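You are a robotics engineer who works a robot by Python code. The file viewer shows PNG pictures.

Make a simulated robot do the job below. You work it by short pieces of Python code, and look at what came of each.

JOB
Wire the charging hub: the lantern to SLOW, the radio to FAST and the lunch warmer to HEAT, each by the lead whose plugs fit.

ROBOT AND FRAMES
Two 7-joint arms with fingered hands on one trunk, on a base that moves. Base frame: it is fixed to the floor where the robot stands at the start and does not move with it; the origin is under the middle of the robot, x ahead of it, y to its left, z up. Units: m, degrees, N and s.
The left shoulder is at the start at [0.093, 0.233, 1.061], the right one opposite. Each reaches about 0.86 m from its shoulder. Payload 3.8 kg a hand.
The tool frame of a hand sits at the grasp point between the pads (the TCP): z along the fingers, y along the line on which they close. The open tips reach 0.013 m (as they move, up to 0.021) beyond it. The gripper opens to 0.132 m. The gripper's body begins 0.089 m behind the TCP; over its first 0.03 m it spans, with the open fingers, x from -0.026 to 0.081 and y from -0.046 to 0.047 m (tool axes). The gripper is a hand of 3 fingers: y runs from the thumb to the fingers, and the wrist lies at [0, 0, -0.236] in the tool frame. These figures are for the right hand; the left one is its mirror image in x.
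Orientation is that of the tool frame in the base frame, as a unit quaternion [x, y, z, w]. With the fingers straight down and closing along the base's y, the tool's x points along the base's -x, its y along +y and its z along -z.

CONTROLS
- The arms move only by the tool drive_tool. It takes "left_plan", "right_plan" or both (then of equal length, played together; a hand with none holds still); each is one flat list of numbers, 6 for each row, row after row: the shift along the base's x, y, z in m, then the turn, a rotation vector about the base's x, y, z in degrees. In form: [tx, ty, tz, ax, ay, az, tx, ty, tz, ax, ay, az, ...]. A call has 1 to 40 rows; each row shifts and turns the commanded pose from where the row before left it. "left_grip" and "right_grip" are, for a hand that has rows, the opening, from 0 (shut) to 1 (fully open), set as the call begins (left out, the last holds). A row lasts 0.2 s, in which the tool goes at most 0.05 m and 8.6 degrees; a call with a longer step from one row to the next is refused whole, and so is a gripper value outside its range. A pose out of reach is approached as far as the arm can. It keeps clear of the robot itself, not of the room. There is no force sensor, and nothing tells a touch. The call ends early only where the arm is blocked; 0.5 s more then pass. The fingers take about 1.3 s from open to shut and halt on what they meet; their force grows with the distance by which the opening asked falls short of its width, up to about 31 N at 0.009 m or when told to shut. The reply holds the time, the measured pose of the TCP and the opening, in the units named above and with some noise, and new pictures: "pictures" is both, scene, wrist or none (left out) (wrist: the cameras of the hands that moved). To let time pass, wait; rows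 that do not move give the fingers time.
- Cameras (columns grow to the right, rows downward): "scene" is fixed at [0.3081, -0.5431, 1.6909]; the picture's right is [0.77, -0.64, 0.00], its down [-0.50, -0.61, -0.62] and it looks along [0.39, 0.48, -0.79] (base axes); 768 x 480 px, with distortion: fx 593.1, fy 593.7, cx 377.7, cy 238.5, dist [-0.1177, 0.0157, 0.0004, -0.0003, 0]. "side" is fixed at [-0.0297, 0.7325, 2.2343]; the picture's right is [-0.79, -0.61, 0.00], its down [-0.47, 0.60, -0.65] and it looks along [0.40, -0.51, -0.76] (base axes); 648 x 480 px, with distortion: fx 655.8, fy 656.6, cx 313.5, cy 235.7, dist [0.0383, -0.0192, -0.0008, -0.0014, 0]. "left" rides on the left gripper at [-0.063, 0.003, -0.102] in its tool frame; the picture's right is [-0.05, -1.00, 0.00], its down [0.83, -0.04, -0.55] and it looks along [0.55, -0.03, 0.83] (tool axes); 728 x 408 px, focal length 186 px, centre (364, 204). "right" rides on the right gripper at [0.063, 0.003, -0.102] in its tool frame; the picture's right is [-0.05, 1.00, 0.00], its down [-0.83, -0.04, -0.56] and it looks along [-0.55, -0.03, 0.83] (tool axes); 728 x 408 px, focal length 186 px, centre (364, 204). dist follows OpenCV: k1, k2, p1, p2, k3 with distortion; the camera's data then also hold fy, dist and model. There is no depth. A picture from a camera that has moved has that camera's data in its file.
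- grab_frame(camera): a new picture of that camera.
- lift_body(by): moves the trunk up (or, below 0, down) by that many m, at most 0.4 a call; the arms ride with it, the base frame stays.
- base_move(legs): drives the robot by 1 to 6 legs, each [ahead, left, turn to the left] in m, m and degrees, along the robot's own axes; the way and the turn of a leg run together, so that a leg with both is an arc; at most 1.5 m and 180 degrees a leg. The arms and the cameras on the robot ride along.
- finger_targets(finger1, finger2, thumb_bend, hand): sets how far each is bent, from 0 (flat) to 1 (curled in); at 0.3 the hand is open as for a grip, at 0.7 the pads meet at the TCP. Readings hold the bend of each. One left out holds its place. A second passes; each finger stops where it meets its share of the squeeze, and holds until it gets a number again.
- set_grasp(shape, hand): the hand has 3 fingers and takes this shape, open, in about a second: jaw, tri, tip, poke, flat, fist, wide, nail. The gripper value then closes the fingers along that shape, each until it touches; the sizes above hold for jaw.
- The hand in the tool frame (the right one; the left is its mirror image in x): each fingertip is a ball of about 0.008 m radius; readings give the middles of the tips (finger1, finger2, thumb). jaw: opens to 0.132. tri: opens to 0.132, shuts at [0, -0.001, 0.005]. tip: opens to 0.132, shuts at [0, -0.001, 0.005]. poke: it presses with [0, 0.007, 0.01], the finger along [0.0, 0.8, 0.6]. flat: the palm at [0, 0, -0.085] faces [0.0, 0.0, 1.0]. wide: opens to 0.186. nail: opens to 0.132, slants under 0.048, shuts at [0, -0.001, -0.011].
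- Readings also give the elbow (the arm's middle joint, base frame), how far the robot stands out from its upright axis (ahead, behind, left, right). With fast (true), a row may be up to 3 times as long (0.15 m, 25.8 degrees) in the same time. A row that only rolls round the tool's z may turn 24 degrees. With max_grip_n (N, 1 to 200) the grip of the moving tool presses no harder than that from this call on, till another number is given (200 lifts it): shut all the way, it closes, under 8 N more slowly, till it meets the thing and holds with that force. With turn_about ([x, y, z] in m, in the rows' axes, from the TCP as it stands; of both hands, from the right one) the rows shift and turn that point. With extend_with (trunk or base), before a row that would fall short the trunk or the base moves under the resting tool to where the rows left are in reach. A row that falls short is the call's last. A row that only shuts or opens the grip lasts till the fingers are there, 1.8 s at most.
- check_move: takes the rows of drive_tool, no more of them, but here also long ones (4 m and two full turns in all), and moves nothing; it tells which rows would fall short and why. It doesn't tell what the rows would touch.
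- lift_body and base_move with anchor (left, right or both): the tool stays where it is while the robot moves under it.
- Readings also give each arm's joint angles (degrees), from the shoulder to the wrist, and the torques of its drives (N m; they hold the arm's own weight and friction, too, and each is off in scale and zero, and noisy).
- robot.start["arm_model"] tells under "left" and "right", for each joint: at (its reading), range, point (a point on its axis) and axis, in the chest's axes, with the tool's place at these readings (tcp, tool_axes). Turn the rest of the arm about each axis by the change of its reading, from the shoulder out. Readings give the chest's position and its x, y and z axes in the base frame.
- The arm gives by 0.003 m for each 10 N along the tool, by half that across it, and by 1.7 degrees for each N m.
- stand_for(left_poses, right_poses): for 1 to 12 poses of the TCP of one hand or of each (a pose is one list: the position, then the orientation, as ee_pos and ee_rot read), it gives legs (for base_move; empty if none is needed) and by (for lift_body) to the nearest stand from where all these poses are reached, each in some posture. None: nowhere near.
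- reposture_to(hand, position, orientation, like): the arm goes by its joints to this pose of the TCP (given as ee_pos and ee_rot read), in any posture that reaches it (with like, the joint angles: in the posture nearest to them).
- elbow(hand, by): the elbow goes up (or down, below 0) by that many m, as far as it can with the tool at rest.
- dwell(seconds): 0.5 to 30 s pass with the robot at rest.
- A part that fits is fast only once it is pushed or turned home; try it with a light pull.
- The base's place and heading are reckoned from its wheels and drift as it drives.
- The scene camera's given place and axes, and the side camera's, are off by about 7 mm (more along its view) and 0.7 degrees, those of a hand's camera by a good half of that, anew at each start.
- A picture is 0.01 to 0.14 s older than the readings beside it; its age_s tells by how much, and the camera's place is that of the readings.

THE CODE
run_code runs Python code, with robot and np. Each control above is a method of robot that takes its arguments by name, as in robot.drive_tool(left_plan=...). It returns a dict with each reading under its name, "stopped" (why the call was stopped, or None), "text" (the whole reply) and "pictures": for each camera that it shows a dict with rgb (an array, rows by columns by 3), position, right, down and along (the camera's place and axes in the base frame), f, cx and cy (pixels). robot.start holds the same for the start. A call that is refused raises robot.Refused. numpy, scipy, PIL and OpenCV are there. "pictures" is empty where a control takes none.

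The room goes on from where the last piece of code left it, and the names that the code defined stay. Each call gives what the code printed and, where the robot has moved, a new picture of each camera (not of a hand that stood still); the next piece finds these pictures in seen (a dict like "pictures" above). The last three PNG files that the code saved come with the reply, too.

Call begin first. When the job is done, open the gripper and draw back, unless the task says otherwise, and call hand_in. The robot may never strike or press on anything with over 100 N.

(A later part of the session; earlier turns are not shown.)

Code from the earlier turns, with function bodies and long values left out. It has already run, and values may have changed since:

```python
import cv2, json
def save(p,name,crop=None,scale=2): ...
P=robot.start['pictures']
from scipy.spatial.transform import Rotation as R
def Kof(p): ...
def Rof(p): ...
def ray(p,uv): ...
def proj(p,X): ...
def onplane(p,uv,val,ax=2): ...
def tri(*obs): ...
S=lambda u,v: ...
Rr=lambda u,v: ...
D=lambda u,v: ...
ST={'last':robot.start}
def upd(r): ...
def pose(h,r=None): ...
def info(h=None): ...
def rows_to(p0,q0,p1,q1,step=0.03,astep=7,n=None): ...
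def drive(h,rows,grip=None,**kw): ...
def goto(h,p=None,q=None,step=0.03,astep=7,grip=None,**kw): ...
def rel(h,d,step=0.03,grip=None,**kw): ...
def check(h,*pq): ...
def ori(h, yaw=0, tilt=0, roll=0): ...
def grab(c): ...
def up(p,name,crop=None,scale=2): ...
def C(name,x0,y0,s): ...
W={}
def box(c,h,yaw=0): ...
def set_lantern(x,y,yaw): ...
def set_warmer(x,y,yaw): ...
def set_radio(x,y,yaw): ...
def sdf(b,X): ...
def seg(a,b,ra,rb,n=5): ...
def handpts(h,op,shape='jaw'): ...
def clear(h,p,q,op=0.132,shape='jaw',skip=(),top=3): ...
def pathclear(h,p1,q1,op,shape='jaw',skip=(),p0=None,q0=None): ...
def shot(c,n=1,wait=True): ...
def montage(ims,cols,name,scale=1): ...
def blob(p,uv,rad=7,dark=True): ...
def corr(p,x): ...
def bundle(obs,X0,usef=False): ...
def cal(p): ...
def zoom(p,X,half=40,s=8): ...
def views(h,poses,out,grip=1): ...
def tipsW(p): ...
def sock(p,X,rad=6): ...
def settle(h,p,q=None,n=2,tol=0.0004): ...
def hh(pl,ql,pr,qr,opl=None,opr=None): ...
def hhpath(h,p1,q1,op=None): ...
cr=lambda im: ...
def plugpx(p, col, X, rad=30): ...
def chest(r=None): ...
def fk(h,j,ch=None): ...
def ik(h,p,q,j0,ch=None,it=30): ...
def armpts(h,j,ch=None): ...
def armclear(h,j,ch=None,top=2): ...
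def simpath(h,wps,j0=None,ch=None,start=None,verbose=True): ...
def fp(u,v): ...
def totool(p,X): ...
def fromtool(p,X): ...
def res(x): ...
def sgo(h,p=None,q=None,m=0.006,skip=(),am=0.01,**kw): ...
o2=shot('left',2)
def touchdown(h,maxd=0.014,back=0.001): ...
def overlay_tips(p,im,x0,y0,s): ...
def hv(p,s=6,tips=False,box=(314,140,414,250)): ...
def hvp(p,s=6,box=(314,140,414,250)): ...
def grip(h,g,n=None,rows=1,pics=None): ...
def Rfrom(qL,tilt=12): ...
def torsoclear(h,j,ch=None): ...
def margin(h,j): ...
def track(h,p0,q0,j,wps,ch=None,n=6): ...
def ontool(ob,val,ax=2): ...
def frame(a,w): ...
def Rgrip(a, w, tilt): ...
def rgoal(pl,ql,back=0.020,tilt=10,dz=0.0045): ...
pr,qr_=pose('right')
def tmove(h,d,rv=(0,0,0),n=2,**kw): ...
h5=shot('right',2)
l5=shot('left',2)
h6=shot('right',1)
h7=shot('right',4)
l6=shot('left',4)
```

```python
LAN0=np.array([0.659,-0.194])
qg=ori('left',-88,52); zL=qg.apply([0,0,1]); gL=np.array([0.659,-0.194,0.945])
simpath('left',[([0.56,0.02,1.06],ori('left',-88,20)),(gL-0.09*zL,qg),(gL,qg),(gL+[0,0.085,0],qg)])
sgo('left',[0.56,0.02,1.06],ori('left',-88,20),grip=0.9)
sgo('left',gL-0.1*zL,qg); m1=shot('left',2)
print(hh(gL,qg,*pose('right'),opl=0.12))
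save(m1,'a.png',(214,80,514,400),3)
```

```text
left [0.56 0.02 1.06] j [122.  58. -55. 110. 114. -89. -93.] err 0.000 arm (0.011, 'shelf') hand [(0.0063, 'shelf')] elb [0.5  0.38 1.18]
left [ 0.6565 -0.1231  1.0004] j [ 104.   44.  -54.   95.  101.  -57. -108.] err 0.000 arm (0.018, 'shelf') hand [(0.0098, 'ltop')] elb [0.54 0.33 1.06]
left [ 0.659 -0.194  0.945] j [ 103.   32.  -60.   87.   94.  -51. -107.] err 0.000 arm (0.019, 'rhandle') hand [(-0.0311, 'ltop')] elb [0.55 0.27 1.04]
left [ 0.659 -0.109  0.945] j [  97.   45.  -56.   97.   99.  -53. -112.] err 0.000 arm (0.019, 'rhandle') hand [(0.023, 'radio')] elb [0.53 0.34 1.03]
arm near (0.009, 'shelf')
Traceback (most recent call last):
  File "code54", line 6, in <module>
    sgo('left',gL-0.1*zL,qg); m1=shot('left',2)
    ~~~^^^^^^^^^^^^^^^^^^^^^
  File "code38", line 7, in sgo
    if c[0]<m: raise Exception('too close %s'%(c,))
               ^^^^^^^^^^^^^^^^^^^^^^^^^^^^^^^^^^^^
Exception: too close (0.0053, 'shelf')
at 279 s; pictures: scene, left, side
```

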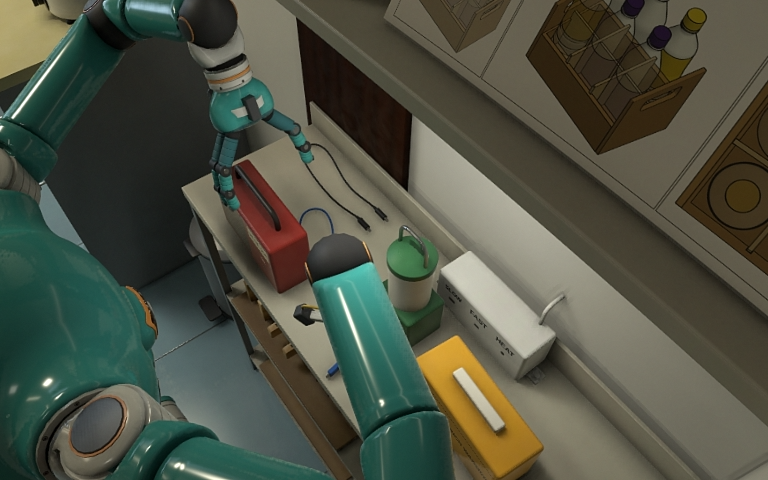

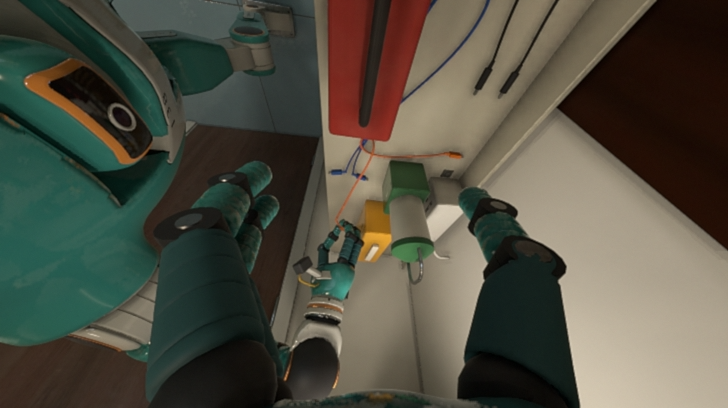

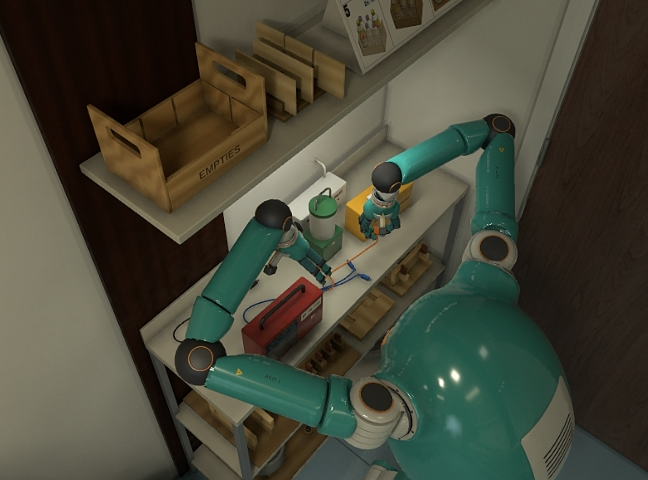

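```python
for xw in [0.82,0.83,0.84]:
    X=onplane(P['side'],(80,165.5),xw,0); Y=onplane(P['side'],(179,236.5),X[2]); Z=onplane(P['side'],(180,243.5),Y[0],0); print(X,Y,Z)
print(onplane(P['side'],(140,330),0.87))
goto('left',[0.57,-0.02,1.035],ori('left',-88,38))
sgo('left',gL-0.1*zL,qg); m1=shot('left',2); info('left')
save(m1,'a.png',(214,80,514,400),3)
```

```text
[0.82   0.3109 1.4264] [0.5638 0.3211 1.4264] [0.5638 0.3224 1.41  ]
[0.83   0.3059 1.4169] [0.5708 0.3162 1.4169] [0.5708 0.3175 1.4003]
[0.84   0.3009 1.4074] [0.5778 0.3114 1.4074] [0.5778 0.3127 1.3906]
[0.833  0.3068 0.87  ]
left pos [ 0.6554 -0.1142  1.0071] z [ 0.0244 -0.7861 -0.6176] y [-0.9994 -0.0342  0.0041] open 0.1179 bend [0.34, 0.34, 0.34] 
   j [103.7, 44.9, -53.3, 95.7, 102.3, -57.4, -108.3] elb [0.5339, 0.3353, 1.0669] t 281.5
at 281 s; pictures: scene, left, side, a.png
```

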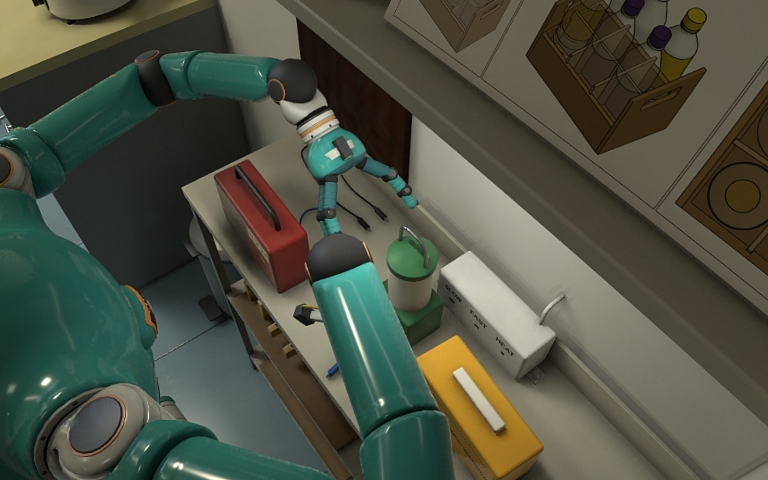

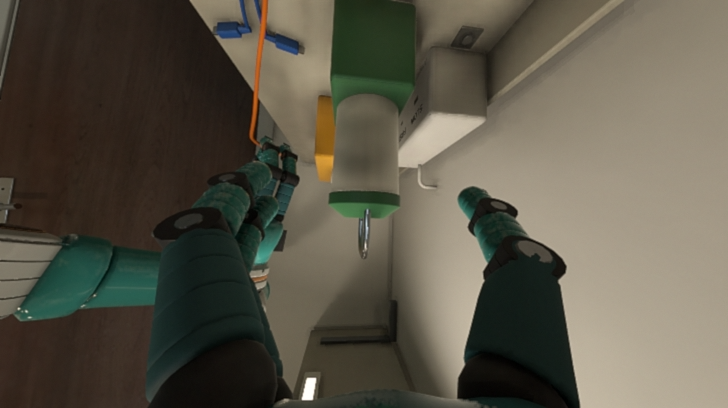

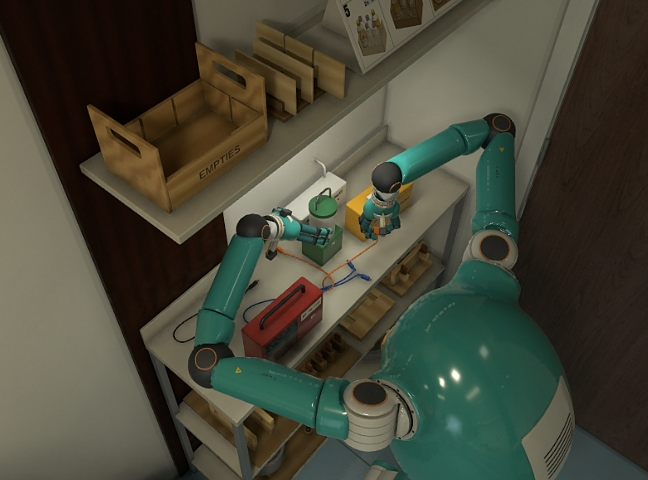

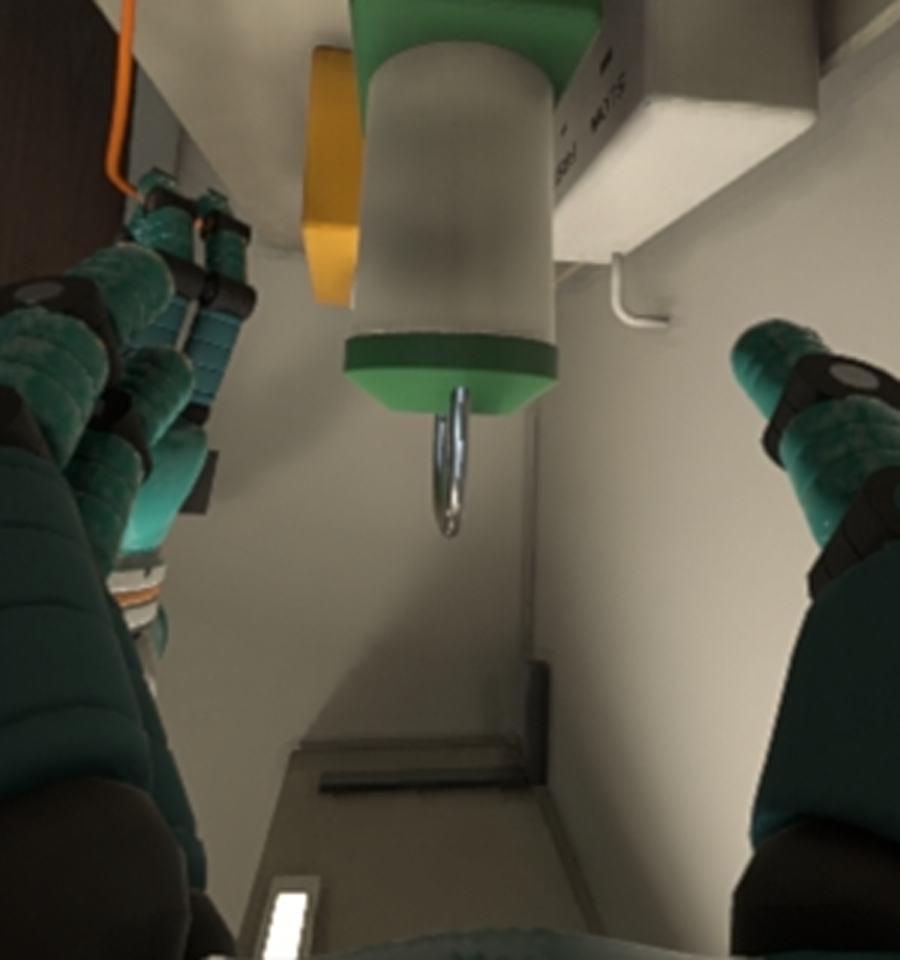

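```python
W['shelf']=box([0.71,-0.2,1.645],[0.16,0.53,0.27],-1.5)
pm=cal(m1); a=onplane(pm,(214+358/3,80+250/3),-0.194,1); b=onplane(pm,(214+554/3,80+250/3),-0.194,1); print(a,b)
gL=np.array([(a[0]+b[0])/2,-0.192,0.948])
LS=('ltop','lbase','lhandle')
sgo('left',gL,qg,skip=LS,step=0.015,grip=0.8)
m2=shot('left',1)
grip('left',0,14)
tq0=np.mean([upd(robot.dwell(seconds=0.5))['left_joint torques'] for i in range(2)],0)
drive('left',[[0,0,0.001,0,0,0]]*2+[[0,0.004,0,0,0,0]]*5+[[0]*6])
info('left'); print(tq0,ST['last']['left_joint torques'])
```

```text
[ 0.6256 -0.194   0.9651] [ 0.6954 -0.194   0.9613]
goto err left [-0.0022 -0.002  -0.0018] 0.13566356632634025
grip 0.06 [[-0.012, 0.0377, 0.0046], [0.0117, 0.0366, 0.005], [0.0002, -0.0388, 0.0041]] [0.52, 0.53, 0.51]
left pos [ 0.6599 -0.175   0.9496] z [ 0.0265 -0.7927 -0.6091] y [-0.9995 -0.0323 -0.0014] open 0.06 bend [0.52, 0.53, 0.51] 
   j [102.3, 35.2, -58.4, 89.5, 95.3, -51.2, -108.3] elb [0.544, 0.2838, 1.0373] t 289.9
[16.49   5.24   8.525 -1.09   0.05   0.565  0.005] [15.03, 5.31, 7.72, -0.07, 0.25, -0.29, 0.0]
at 290 s; pictures: scene, left, side
```

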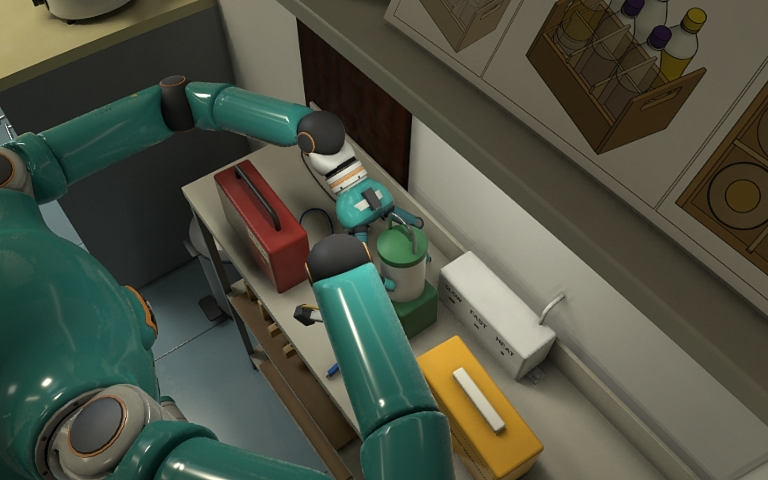

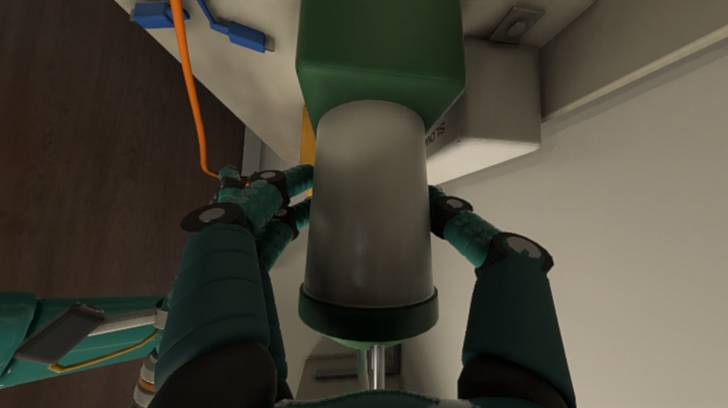

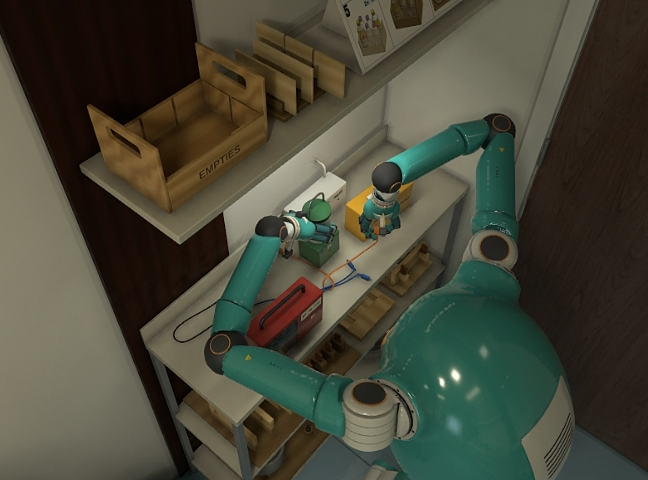

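```python
s3=shot('scene',2); m3=shot('left',1)
A=np.hstack([cv2.resize(s['rgb'][200:360,360:460],None,fx=4,fy=4,interpolation=cv2.INTER_CUBIC) for s in (P['scene'],s3)])
B=np.hstack([cv2.resize(s['rgb'][0:400,264:484],None,fx=1.6,fy=1.6,interpolation=cv2.INTER_CUBIC) for s in (m2,m3)])
save(np.hstack([A,B]),'a.png',None,1)
```

```text
at 292 s; pictures: scene, side, a.png
```

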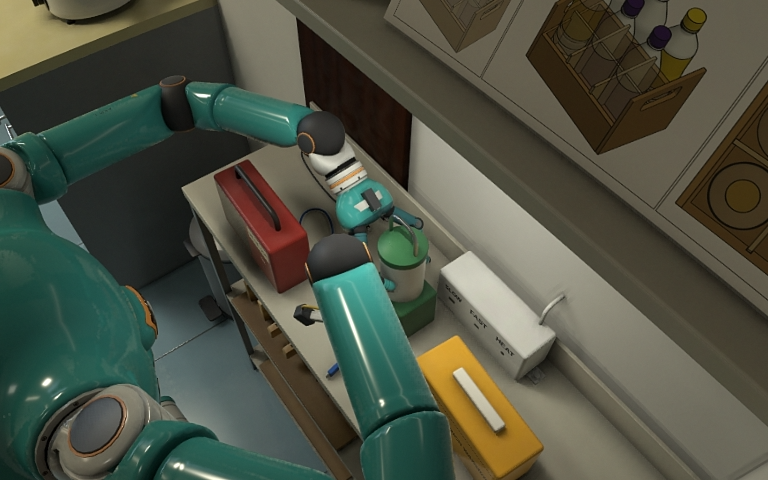

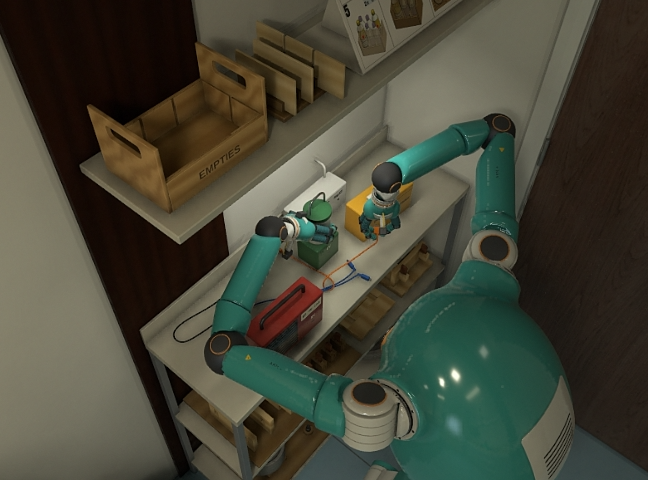

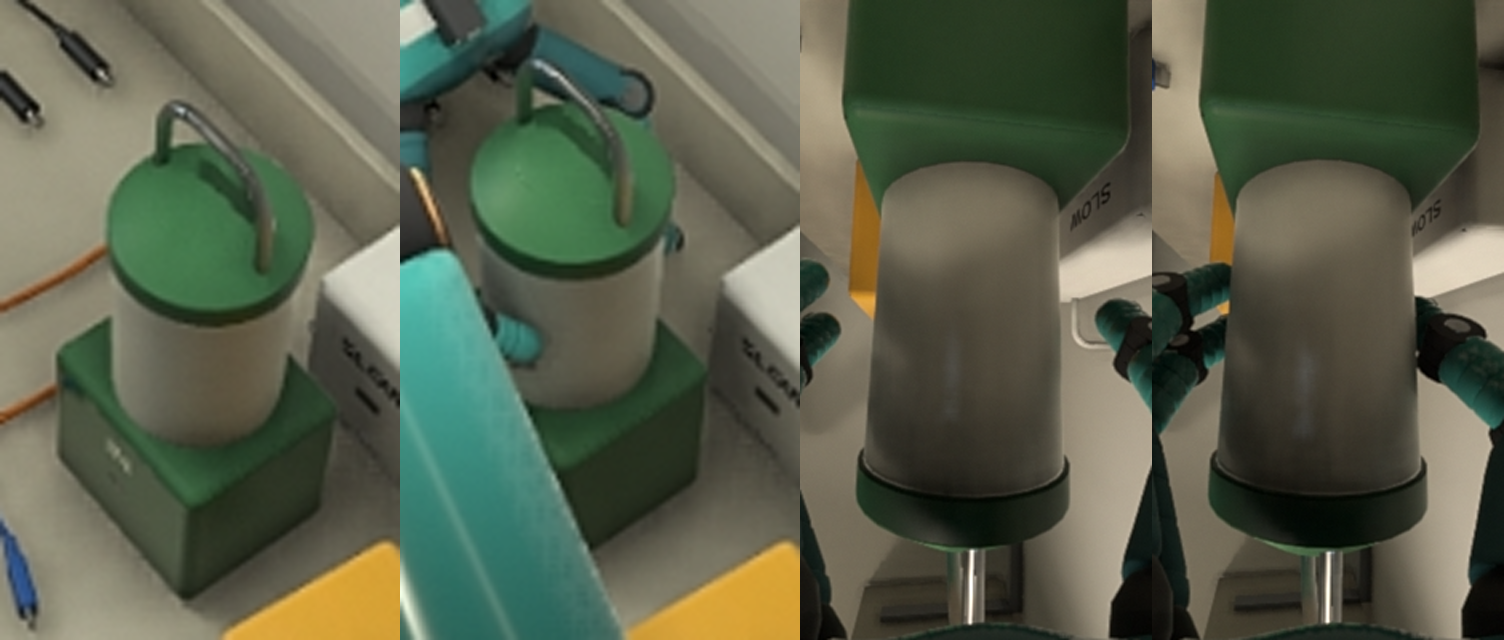

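```python
drive('left',[[0,0.005,0,0,0,0]]*13+[[0,0,-0.002,0,0,0],[0]*6])
pL=pose('left')[0]; print(pL)
grip('left',0.8)
set_lantern(pL[0],pL[1]-0.001,-3)
sgo('left',pL-0.11*zL,qg,skip=LS,step=0.02)
sgo('left',[0.6,0.1,1.07],ori('left',-88,30))
simpath('right',[([0.57,-0.24,0.91],ori('right',-2,8)),([0.66,-0.228,0.88],ori('right',-2,8)),([0.695,-0.228,0.866],ori('right',-2,8))])
```

```text
[ 0.6616 -0.1126  0.9509]
grip 0.1053 [[-0.012, 0.0592, 0.0065], [0.0123, 0.0604, 0.0068], [0.0003, -0.0617, 0.0049]] [0.38, 0.38, 0.39]
right [ 0.57 -0.24  0.91] j [119.  89. -84. 131.  96. -80. -20.] err 0.000 arm (0.09, 'rwall') hand [(0.0129, 'warmer')] elb [ 0.39 -0.5   1.18]
right [ 0.66  -0.228  0.88 ] j [115.  77. -86. 111.  93. -77. -28.] err 0.000 arm (0.046, 'lhandle') hand [(0.011, 'warmer')] elb [ 0.45 -0.46  1.16]
right [ 0.695 -0.228  0.866] j [114.  73. -87. 103.  92. -76. -33.] err 0.000 arm (0.036, 'lhandle') hand [(-0.0002, 'hub')] elb [ 0.47 -0.45  1.15]
at 301 s; pictures: scene, left, side
```

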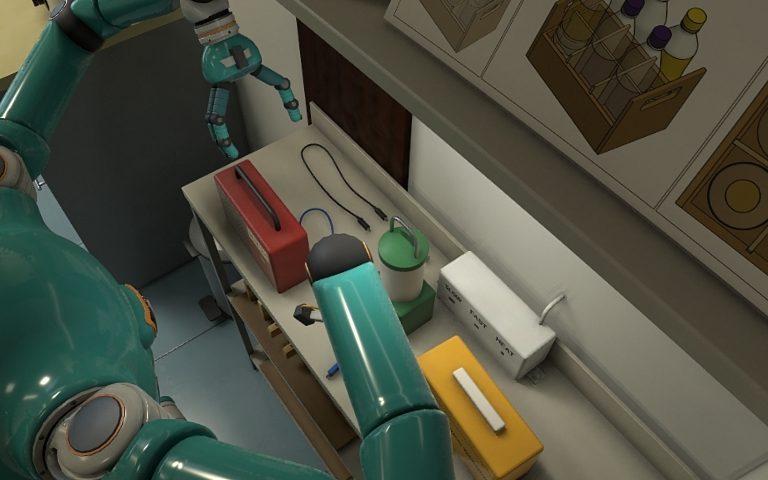

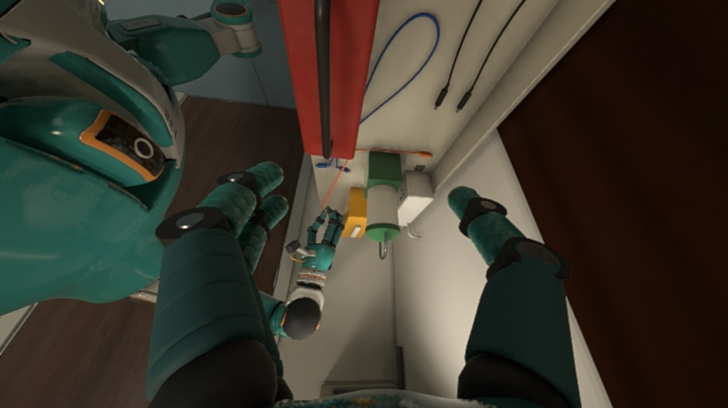

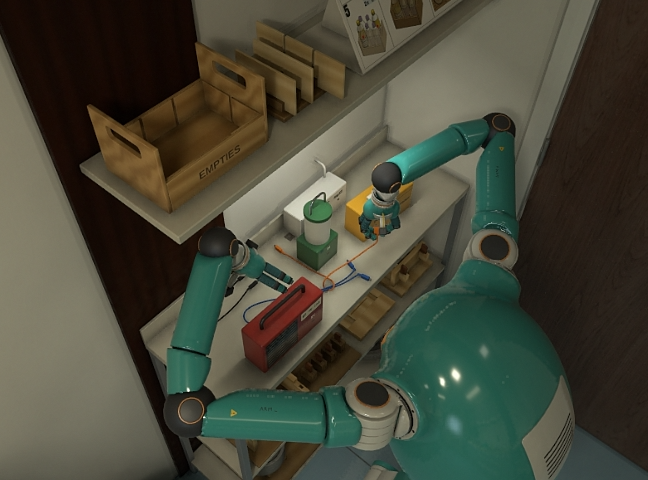

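```python
set_lantern(0.659,-0.175,-3)
sgo('left',[0.66,-0.03,0.98],ori('left',-88,30))
sgo('left',[0.66,-0.07,0.92],ori('left',-88,30),grip=1)
m4=shot('left',2); save(m4,'a.png',(214,40,514,260),4)
```

```text
goto err left [-0.0029  0.0034 -0.0021] 0.38462979216128246
goto err left [ 0.0031 -0.0023  0.0014] 0.13684338195111975
at 304 s; pictures: scene, left, side, a.png
```

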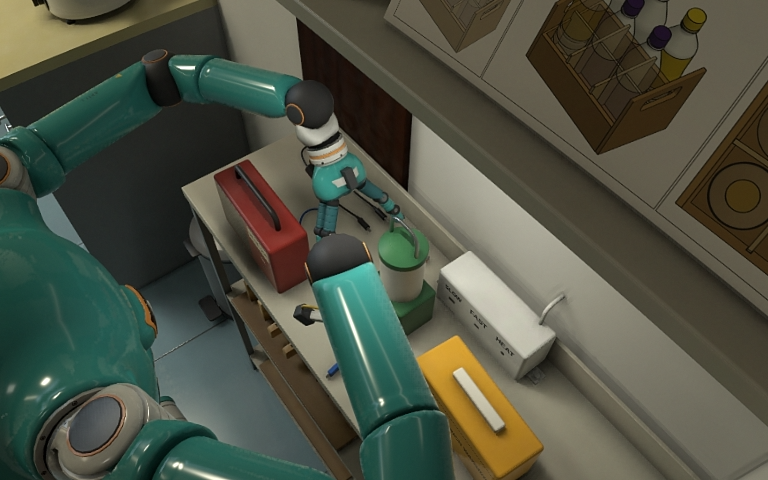

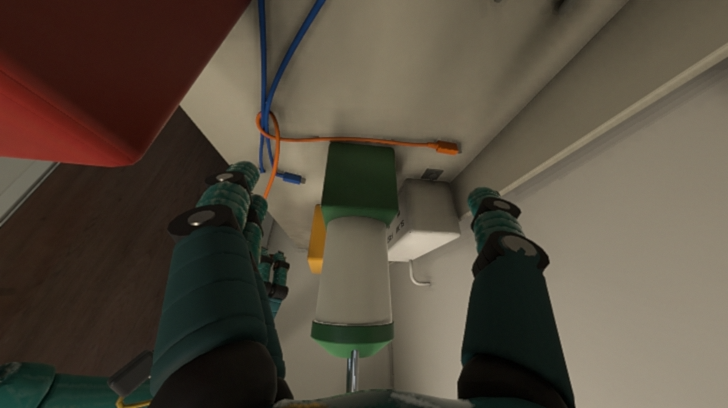

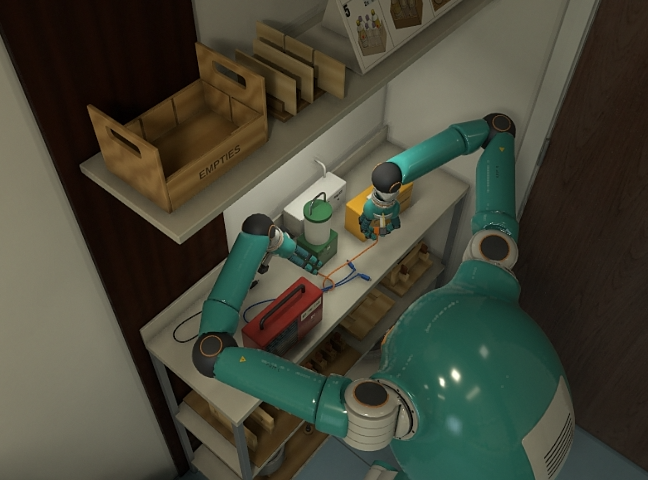

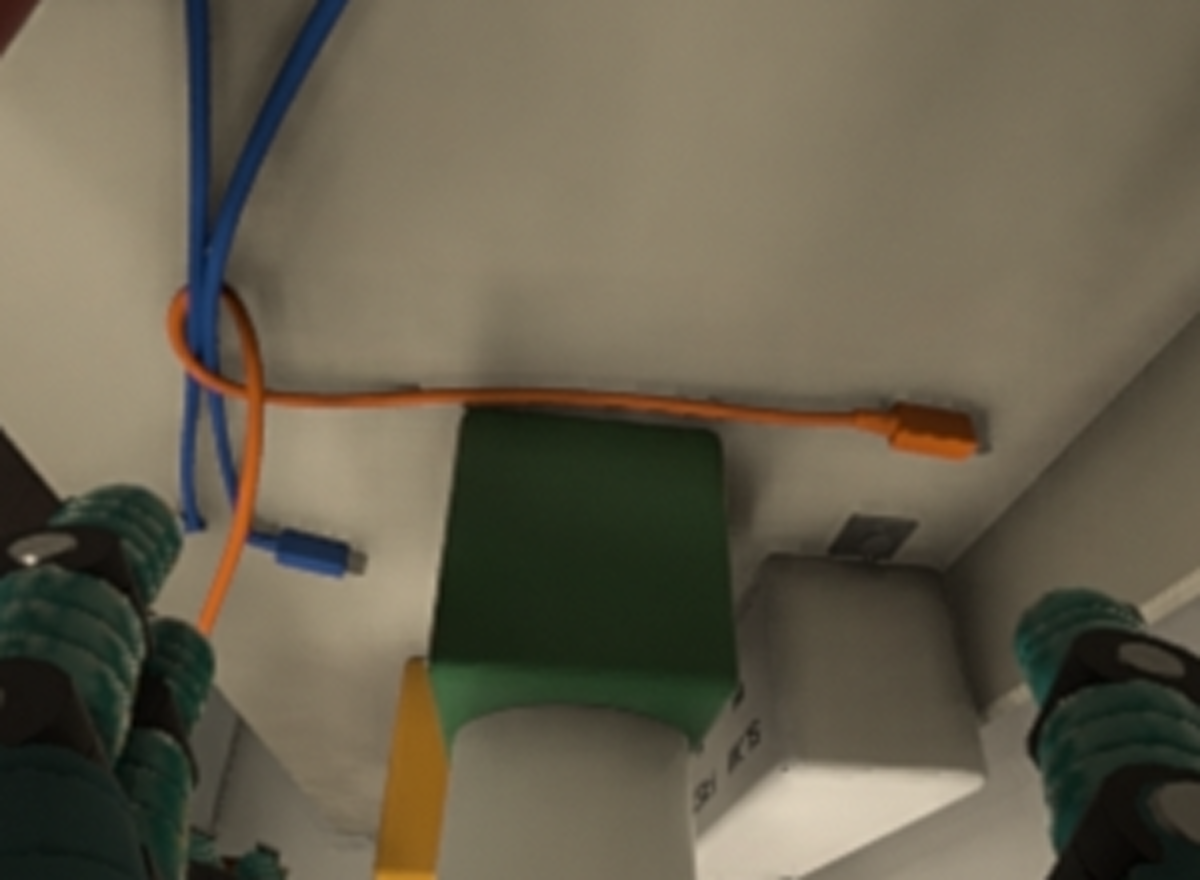

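```python
pm=cal(m4); q4=lambda u,v:(pm,(214+u/4,40+v/4))
f=onplane(*q4(975,450),0.831); b=onplane(*q4(895,440),0.831); print(f,b)
print('lantern foot',onplane(*q4(465,410),0.82),onplane(*q4(722,433),0.82))
sgo('left',[0.69,-0.05,0.95],ori('left',-50,15),grip=0.3)
sgo('left',[0.745,-0.09,0.88],ori('left',-15,5)); o1=shot('left',2)
sgo('left',[0.765,-0.105,0.86],ori('left',-5,1),m=0.002,am=0.0); o2=shot('left',2)
montage([hv(o1,6),hv(o2,6)],2,'a.png')
```

```text
[ 0.7695 -0.1242  0.831 ] [ 0.7457 -0.1226  0.831 ]
lantern foot [ 0.6263 -0.134   0.82  ] [ 0.7011 -0.1359  0.82  ]
Traceback (most recent call last):
  File "code60", line 6, in <module>
    sgo('left',[0.745,-0.09,0.88],ori('left',-15,5)); o1=shot('left',2)
    ~~~^^^^^^^^^^^^^^^^^^^^^^^^^^^^^^^^^^^^^^^^^^^^^
  File "code38", line 7, in sgo
    if c[0]<m: raise Exception('too close %s'%(c,))
               ^^^^^^^^^^^^^^^^^^^^^^^^^^^^^^^^^^^^
Exception: too close (-0.0017, 'ltop')
at 306 s; pictures: scene, left, side
```

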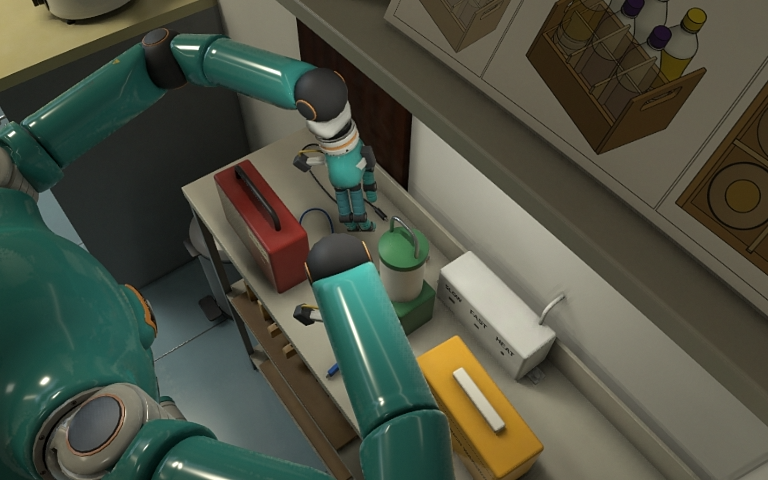

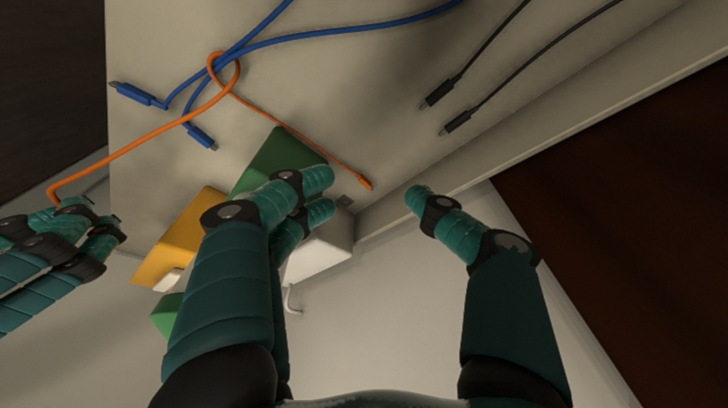

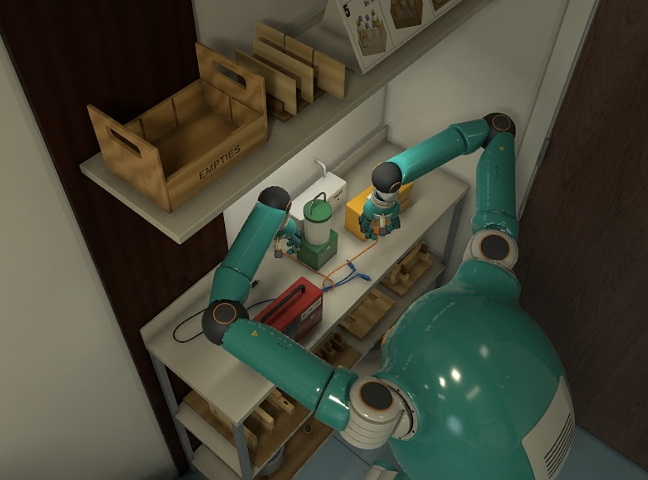

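```python
def sdf(b,X):
    c,h,yaw=b
    if yaw=='cyl':
        d=X-c; q=np.c_[np.linalg.norm(d[:,:2],axis=1)-h[0],np.abs(d[:,2])-h[2]]
    else: q=np.abs(R.from_euler('z',-yaw,degrees=True).apply(X-c))-h
    return np.linalg.norm(np.maximum(q,0),axis=1)+np.minimum(q.max(1),0)
def set_lantern(x,y,yaw):
    W['lbase']=box([x,y,0.863],[0.039,0.044,0.043],yaw); W['ltop']=box([x,y,0.96],[0.039,0.039,0.06],'cyl'); W['lhandle']=box([x,y,1.03],[0.005,0.03,0.036],yaw)
set_lantern(0.662,-0.178,-2)
for yw in [-5,-15,-20]: print(clear('left',[0.765,-0.123,0.836],ori('left',yw,1),0.025,top=4))
sgo('left',[0.75,-0.09,0.9],ori('left',-30,4),grip=0.2); o1=shot('left',2)
sgo('left',[0.763,-0.12,0.858],ori('left',-14,1),m=0.001,am=0.0); o2=shot('left',2)
montage([hv(o1,6),hv(o2,6)],2,'a.png')
```

```text
[(0.0008, 'ltop'), (0.0043, 'table'), (0.0049, 'wall'), (0.0103, 'hub')]
[(0.0043, 'table'), (0.0048, 'wall'), (0.0097, 'hub'), (0.011, 'ltop')]
[(0.0043, 'table'), (0.0047, 'wall'), (0.01, 'hub'), (0.0166, 'ltop')]
goto err left [-0.0005 -0.0017  0.0027] 0.623935055178144
Traceback (most recent call last):
  File "code61", line 13, in <module>
    sgo('left',[0.763,-0.12,0.858],ori('left',-14,1),m=0.001,am=0.0); o2=shot('left',2)
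    ~~~^^^^^^^^^^^^^^^^^^^^^^^^^^^^^^^^^^^^^^^^^^^^^^^^^^^^^^^^^^^^^
  File "code38", line 11, in sgo
    if we>0.004 or (worst[0]<am and worst[1] not in skip): raise Exception('arm: err %.3f %s %s'%(we,worst,j.round(0)))
                                                           ^^^^^^^^^^^^^^^^^^^^^^^^^^^^^^^^^^^^^^^^^^^^^^^^^^^^^^^^^^^^
Exception: arm: err 0.016 (0.023, 'wall') [123.   1. -78.  18.  94. -88. -61.]
at 308 s; pictures: scene, left, side
```

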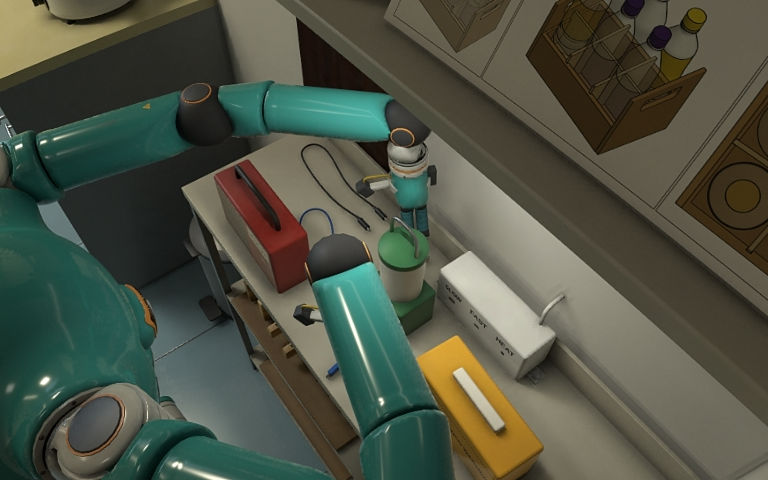

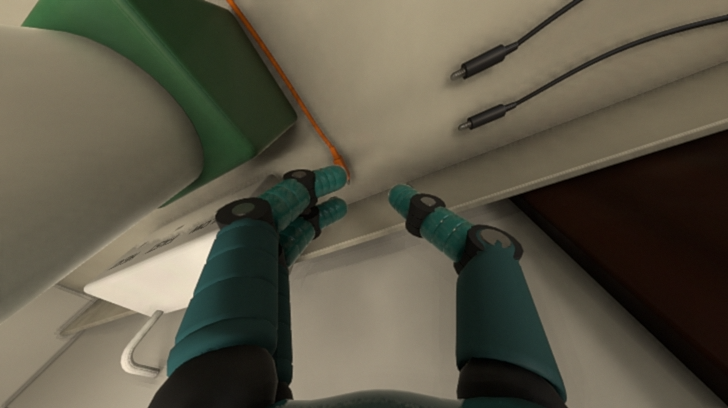

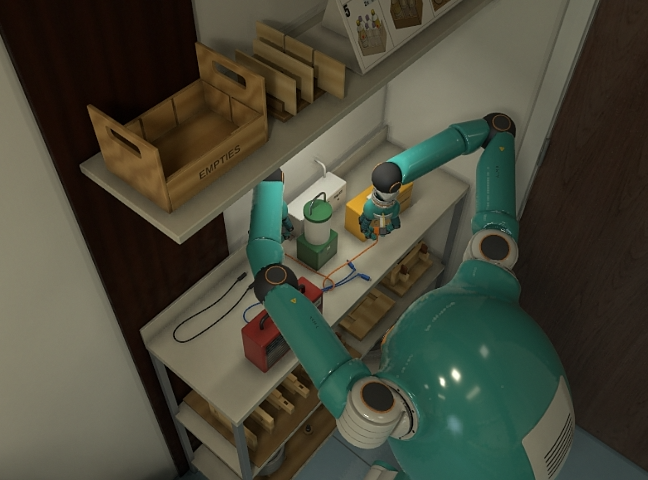

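```python
r=upd(robot.lift_body(by=-0.04,anchor='both')); print(r['chest position'])
qO=ori('left',-12,4,-5); print(qO.apply([0,0,1]))
simpath('left',[([0.757,-0.122,0.858],qO),([0.757,-0.123,0.836],qO)])
sgo('left',[0.757,-0.121,0.856],qO,m=0.001,am=0.0); o2=shot('left',2)
montage([hv(o2,6)],1,'a.png')
```

```text
[0.1873, -0.0007, 1.0387]
[ 0.0502 -0.0995 -0.9938]
left [ 0.757 -0.122  0.858] j [127.  10. -74.  33.  94. -87. -52.] err 0.000 arm (0.026, 'wall') hand [(0.0132, 'ltop')] elb [0.53 0.11 1.07]
left [ 0.757 -0.123  0.836] j [125.  10. -75.  34.  93. -86. -51.] err 0.000 arm (0.02, 'rhandle') hand [(0.003, 'table')] elb [0.53 0.11 1.06]
at 311 s; pictures: scene, left, side, a.png
```

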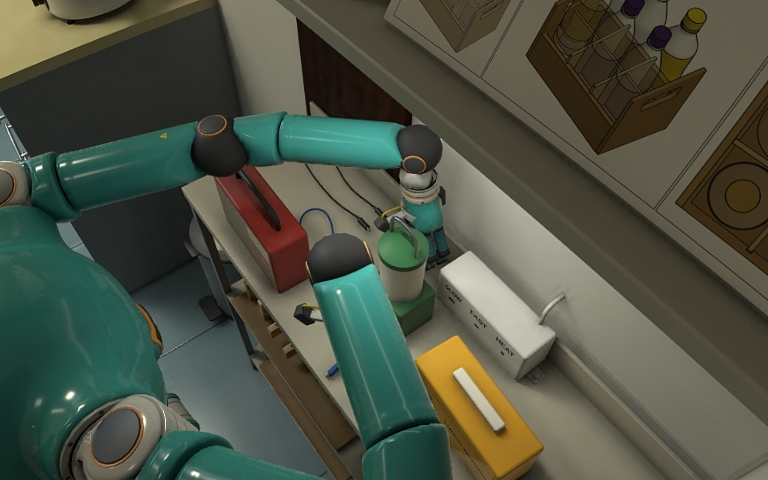

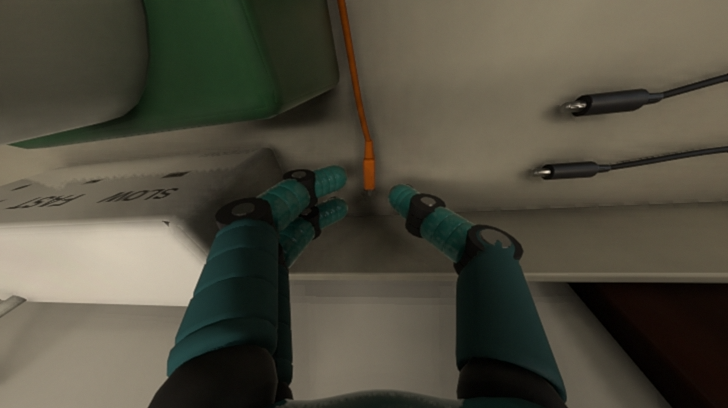

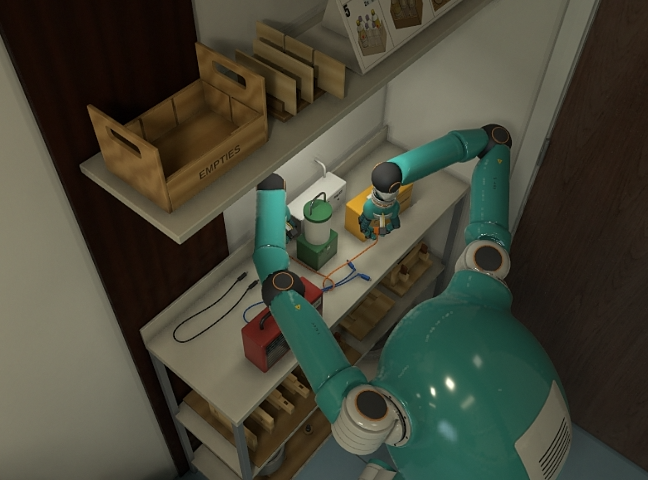

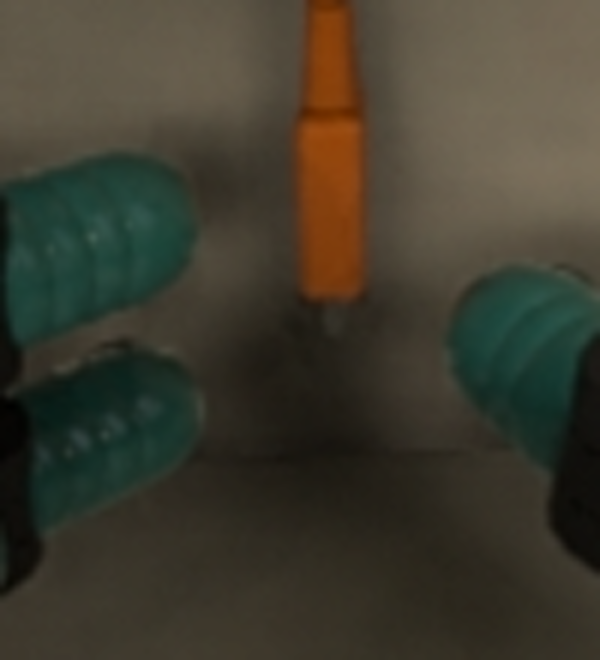

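```python
pz=hvp(o2); f=onplane(*pz(332,298),0.832); b=onplane(*pz(331,120),0.832); fw=(f-b)/np.linalg.norm(f-b); print(f,b,np.linalg.norm(f-b),np.degrees(np.arctan2(fw[1],fw[0])))
g=f-0.0065*fw; g[2]=0.8365; g-=qO.apply([0,0,0.005])*[1,1,0]
goto('left',g+[0,0,0.005],qO,step=0.006); print(settle('left',g,qO))
o5=shot('left',1); grip('left',0,10); o6=shot('left',1)
rel('left',[-0.003,0.003,0.025],0.008); o7=shot('left',2); print(o7['state']['left_fingertips'])
montage([hv(o5,5),hv(o6,5),hv(o7,5)],3,'a.png')
```

```text
[ 0.7668 -0.1225  0.832 ] [ 0.7435 -0.1191  0.832 ] 0.023636801210784052 -8.170578764798579
[ 0.0005 -0.0001  0.0002]
grip 0.0024 [[-0.0125, 0.0085, 0.0058], [0.0128, 0.008, 0.0047], [-0.0001, -0.0095, 0.0041]] [0.69, 0.7, 0.69]
[[-0.0125, 0.0085, 0.0058], [0.0117, 0.0063, 0.0041], [-0.0003, -0.0077, 0.0022]]
at 319 s; pictures: scene, left, side, a.png
```

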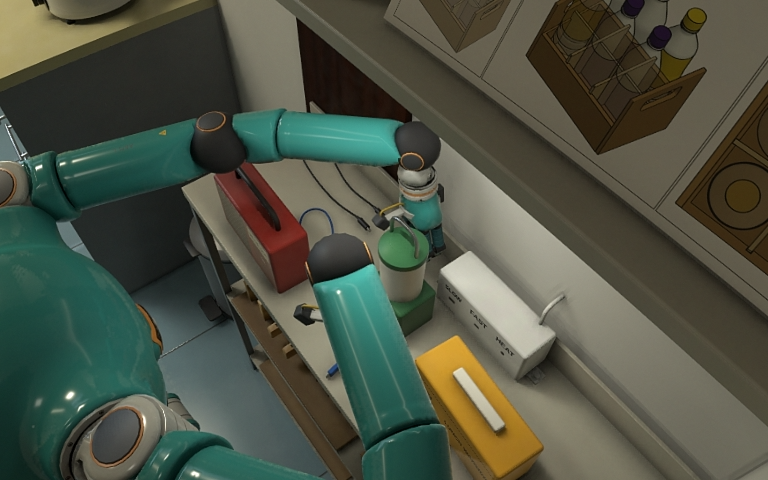

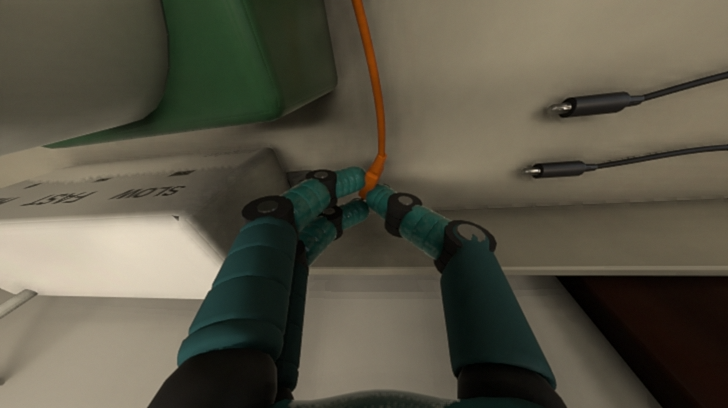

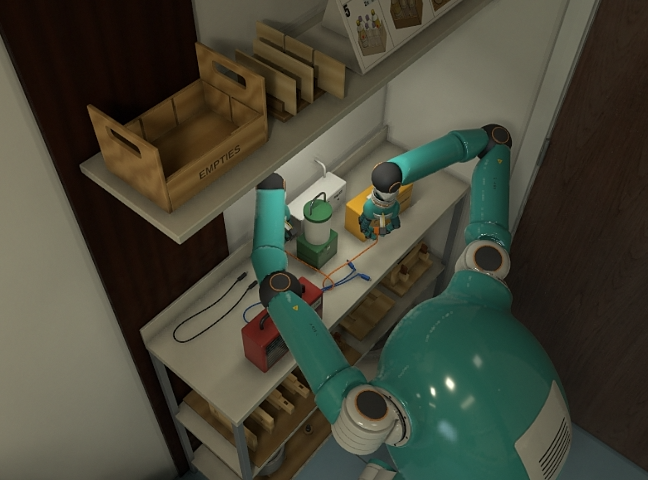

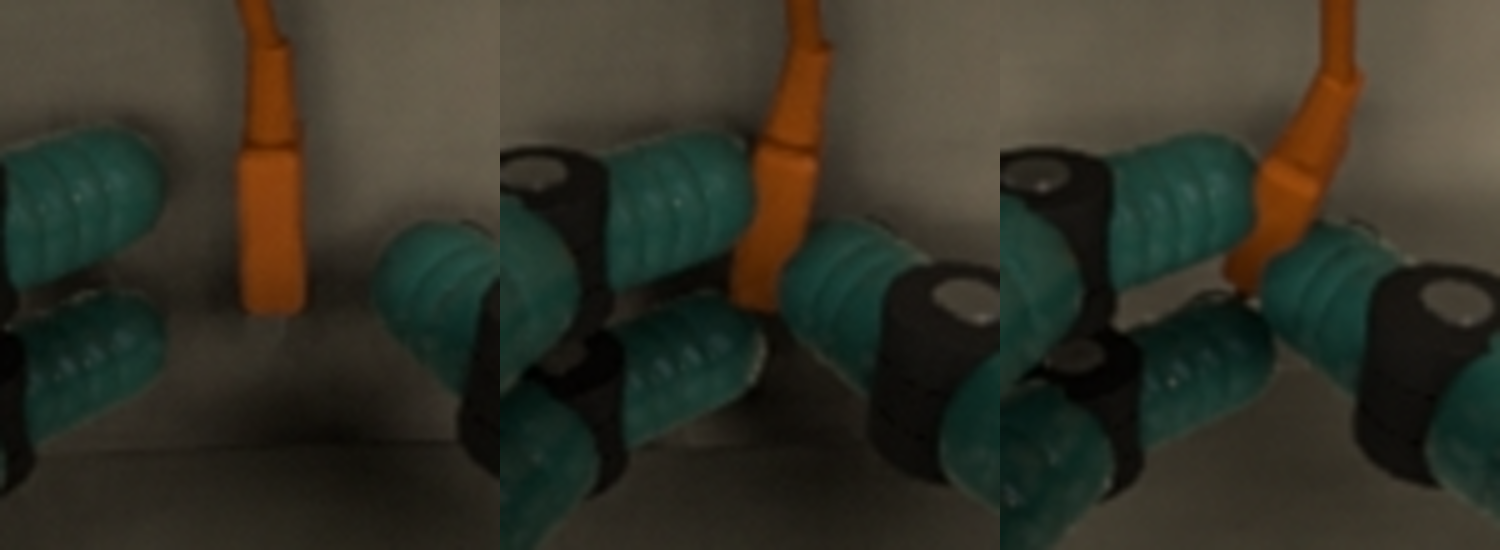

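```python
sc=seen['scene']
for uv in [(316,209),(330,220),(333,233),(302,218),(371,232),(358,219),(388,220),(340,203)]: print(uv,onplane(sc,uv,0.822))
sgo('left',[0.74,-0.07,0.865],ori('left',0,3),step=0.012,m=0.001,am=0.0)
sgo('left',[0.70,0.0,0.865],ori('left',15,3),step=0.012,m=0.001)
o8=shot('left',1)
```

```text
(316, 209) [0.6946 0.115  0.822 ]
(330, 220) [0.699  0.0754 0.822 ]
(333, 233) [0.6844 0.0463 0.822 ]
(302, 218) [0.6605 0.1136 0.822 ]
(371, 232) [0.741  0.0028 0.822 ]
(358, 219) [0.7418 0.0433 0.822 ]
(388, 220) [0.7845 0.005  0.822 ]
(340, 203) [0.7399 0.0977 0.822 ]
at 323 s; pictures: scene, left, side
```

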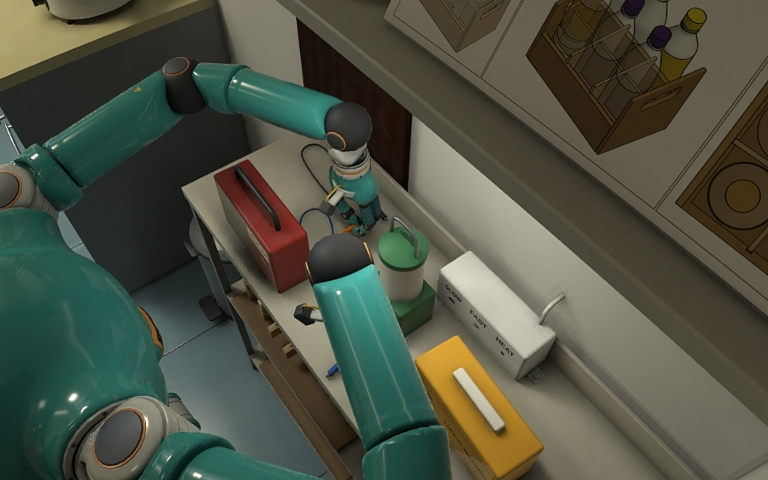

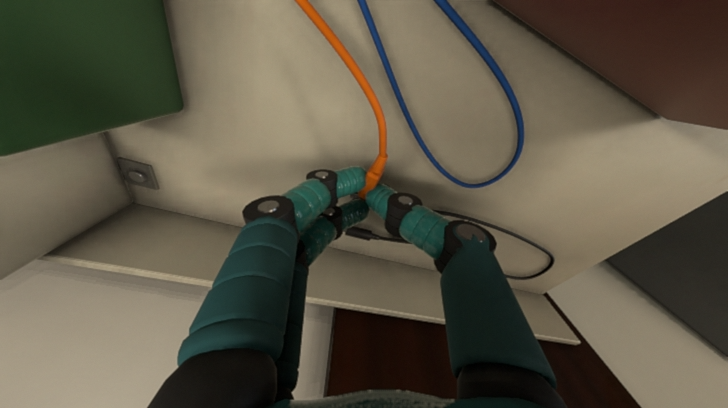

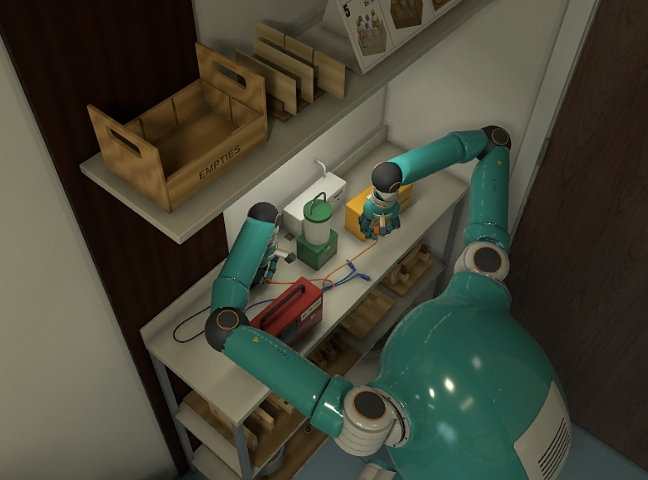

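```python
sgo('left',[0.70,0.018,0.85],ori('left',45,3),step=0.008,m=0.001)
sgo('left',[0.70,0.018,0.84],ori('left',45,3),step=0.005,m=0.001)
grip('left',0.2); rel('left',[0,0,0.06],0.02)
sgo('left',[0.67,-0.02,0.96],ori('left',-30,15),grip=0.95)
sgo('left',[0.665,-0.08,0.95],ori('left',-90,50))
m5=shot('left',2)
qg=ori('left',-92,55); zL=qg.apply([0,0,1])
for z in [0.885,0.89]:
    g=np.array([0.662,-0.16,z]); print(clear('left',g,qg,0.1,top=6)); simpath('left',[(g,qg),(g+[0,0.07,0],qg)])
```

```text
grip 0.0252 [[-0.0123, 0.0203, 0.0045], [0.0116, 0.0203, 0.005], [0.0006, -0.0231, 0.0035]] [0.62, 0.62, 0.63]
goto err left [-0.0008  0.0007  0.0032] 0.24597542693292823
[(0.0104, 'lbase'), (0.0136, 'ltop'), (0.0169, 'hub'), (0.0247, 'radio'), (0.0458, 'table'), (0.048, 'rhandle')]
left [ 0.662 -0.16   0.885] j [ 100.   37.  -56.   90.   98.  -51. -118.] err 0.000 arm (-0.031, 'rhandle') hand [(-0.0296, 'lbase')] elb [0.54 0.3  0.97]
left [ 0.662 -0.09   0.885] j [  94.   47.  -52.   97.  103.  -54. -122.] err 0.000 arm (-0.028, 'rhandle') hand [(0.0145, 'radio')] elb [0.52 0.36 0.96]
[(0.0104, 'lbase'), (0.0123, 'ltop'), (0.0169, 'hub'), (0.0273, 'radio'), (0.0496, 'rhandle'), (0.0508, 'table')]
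left [ 0.662 -0.16   0.89 ] j [ 100.   37.  -56.   90.   99.  -52. -117.] err 0.000 arm (-0.028, 'rhandle') hand [(-0.0284, 'lbase')] elb [0.54 0.3  0.97]
left [ 0.662 -0.09   0.89 ] j [  95.   47.  -52.   97.  103.  -54. -122.] err 0.000 arm (-0.026, 'rhandle') hand [(0.0145, 'radio')] elb [0.52 0.36 0.97]
at 334 s; pictures: scene, left, side
```

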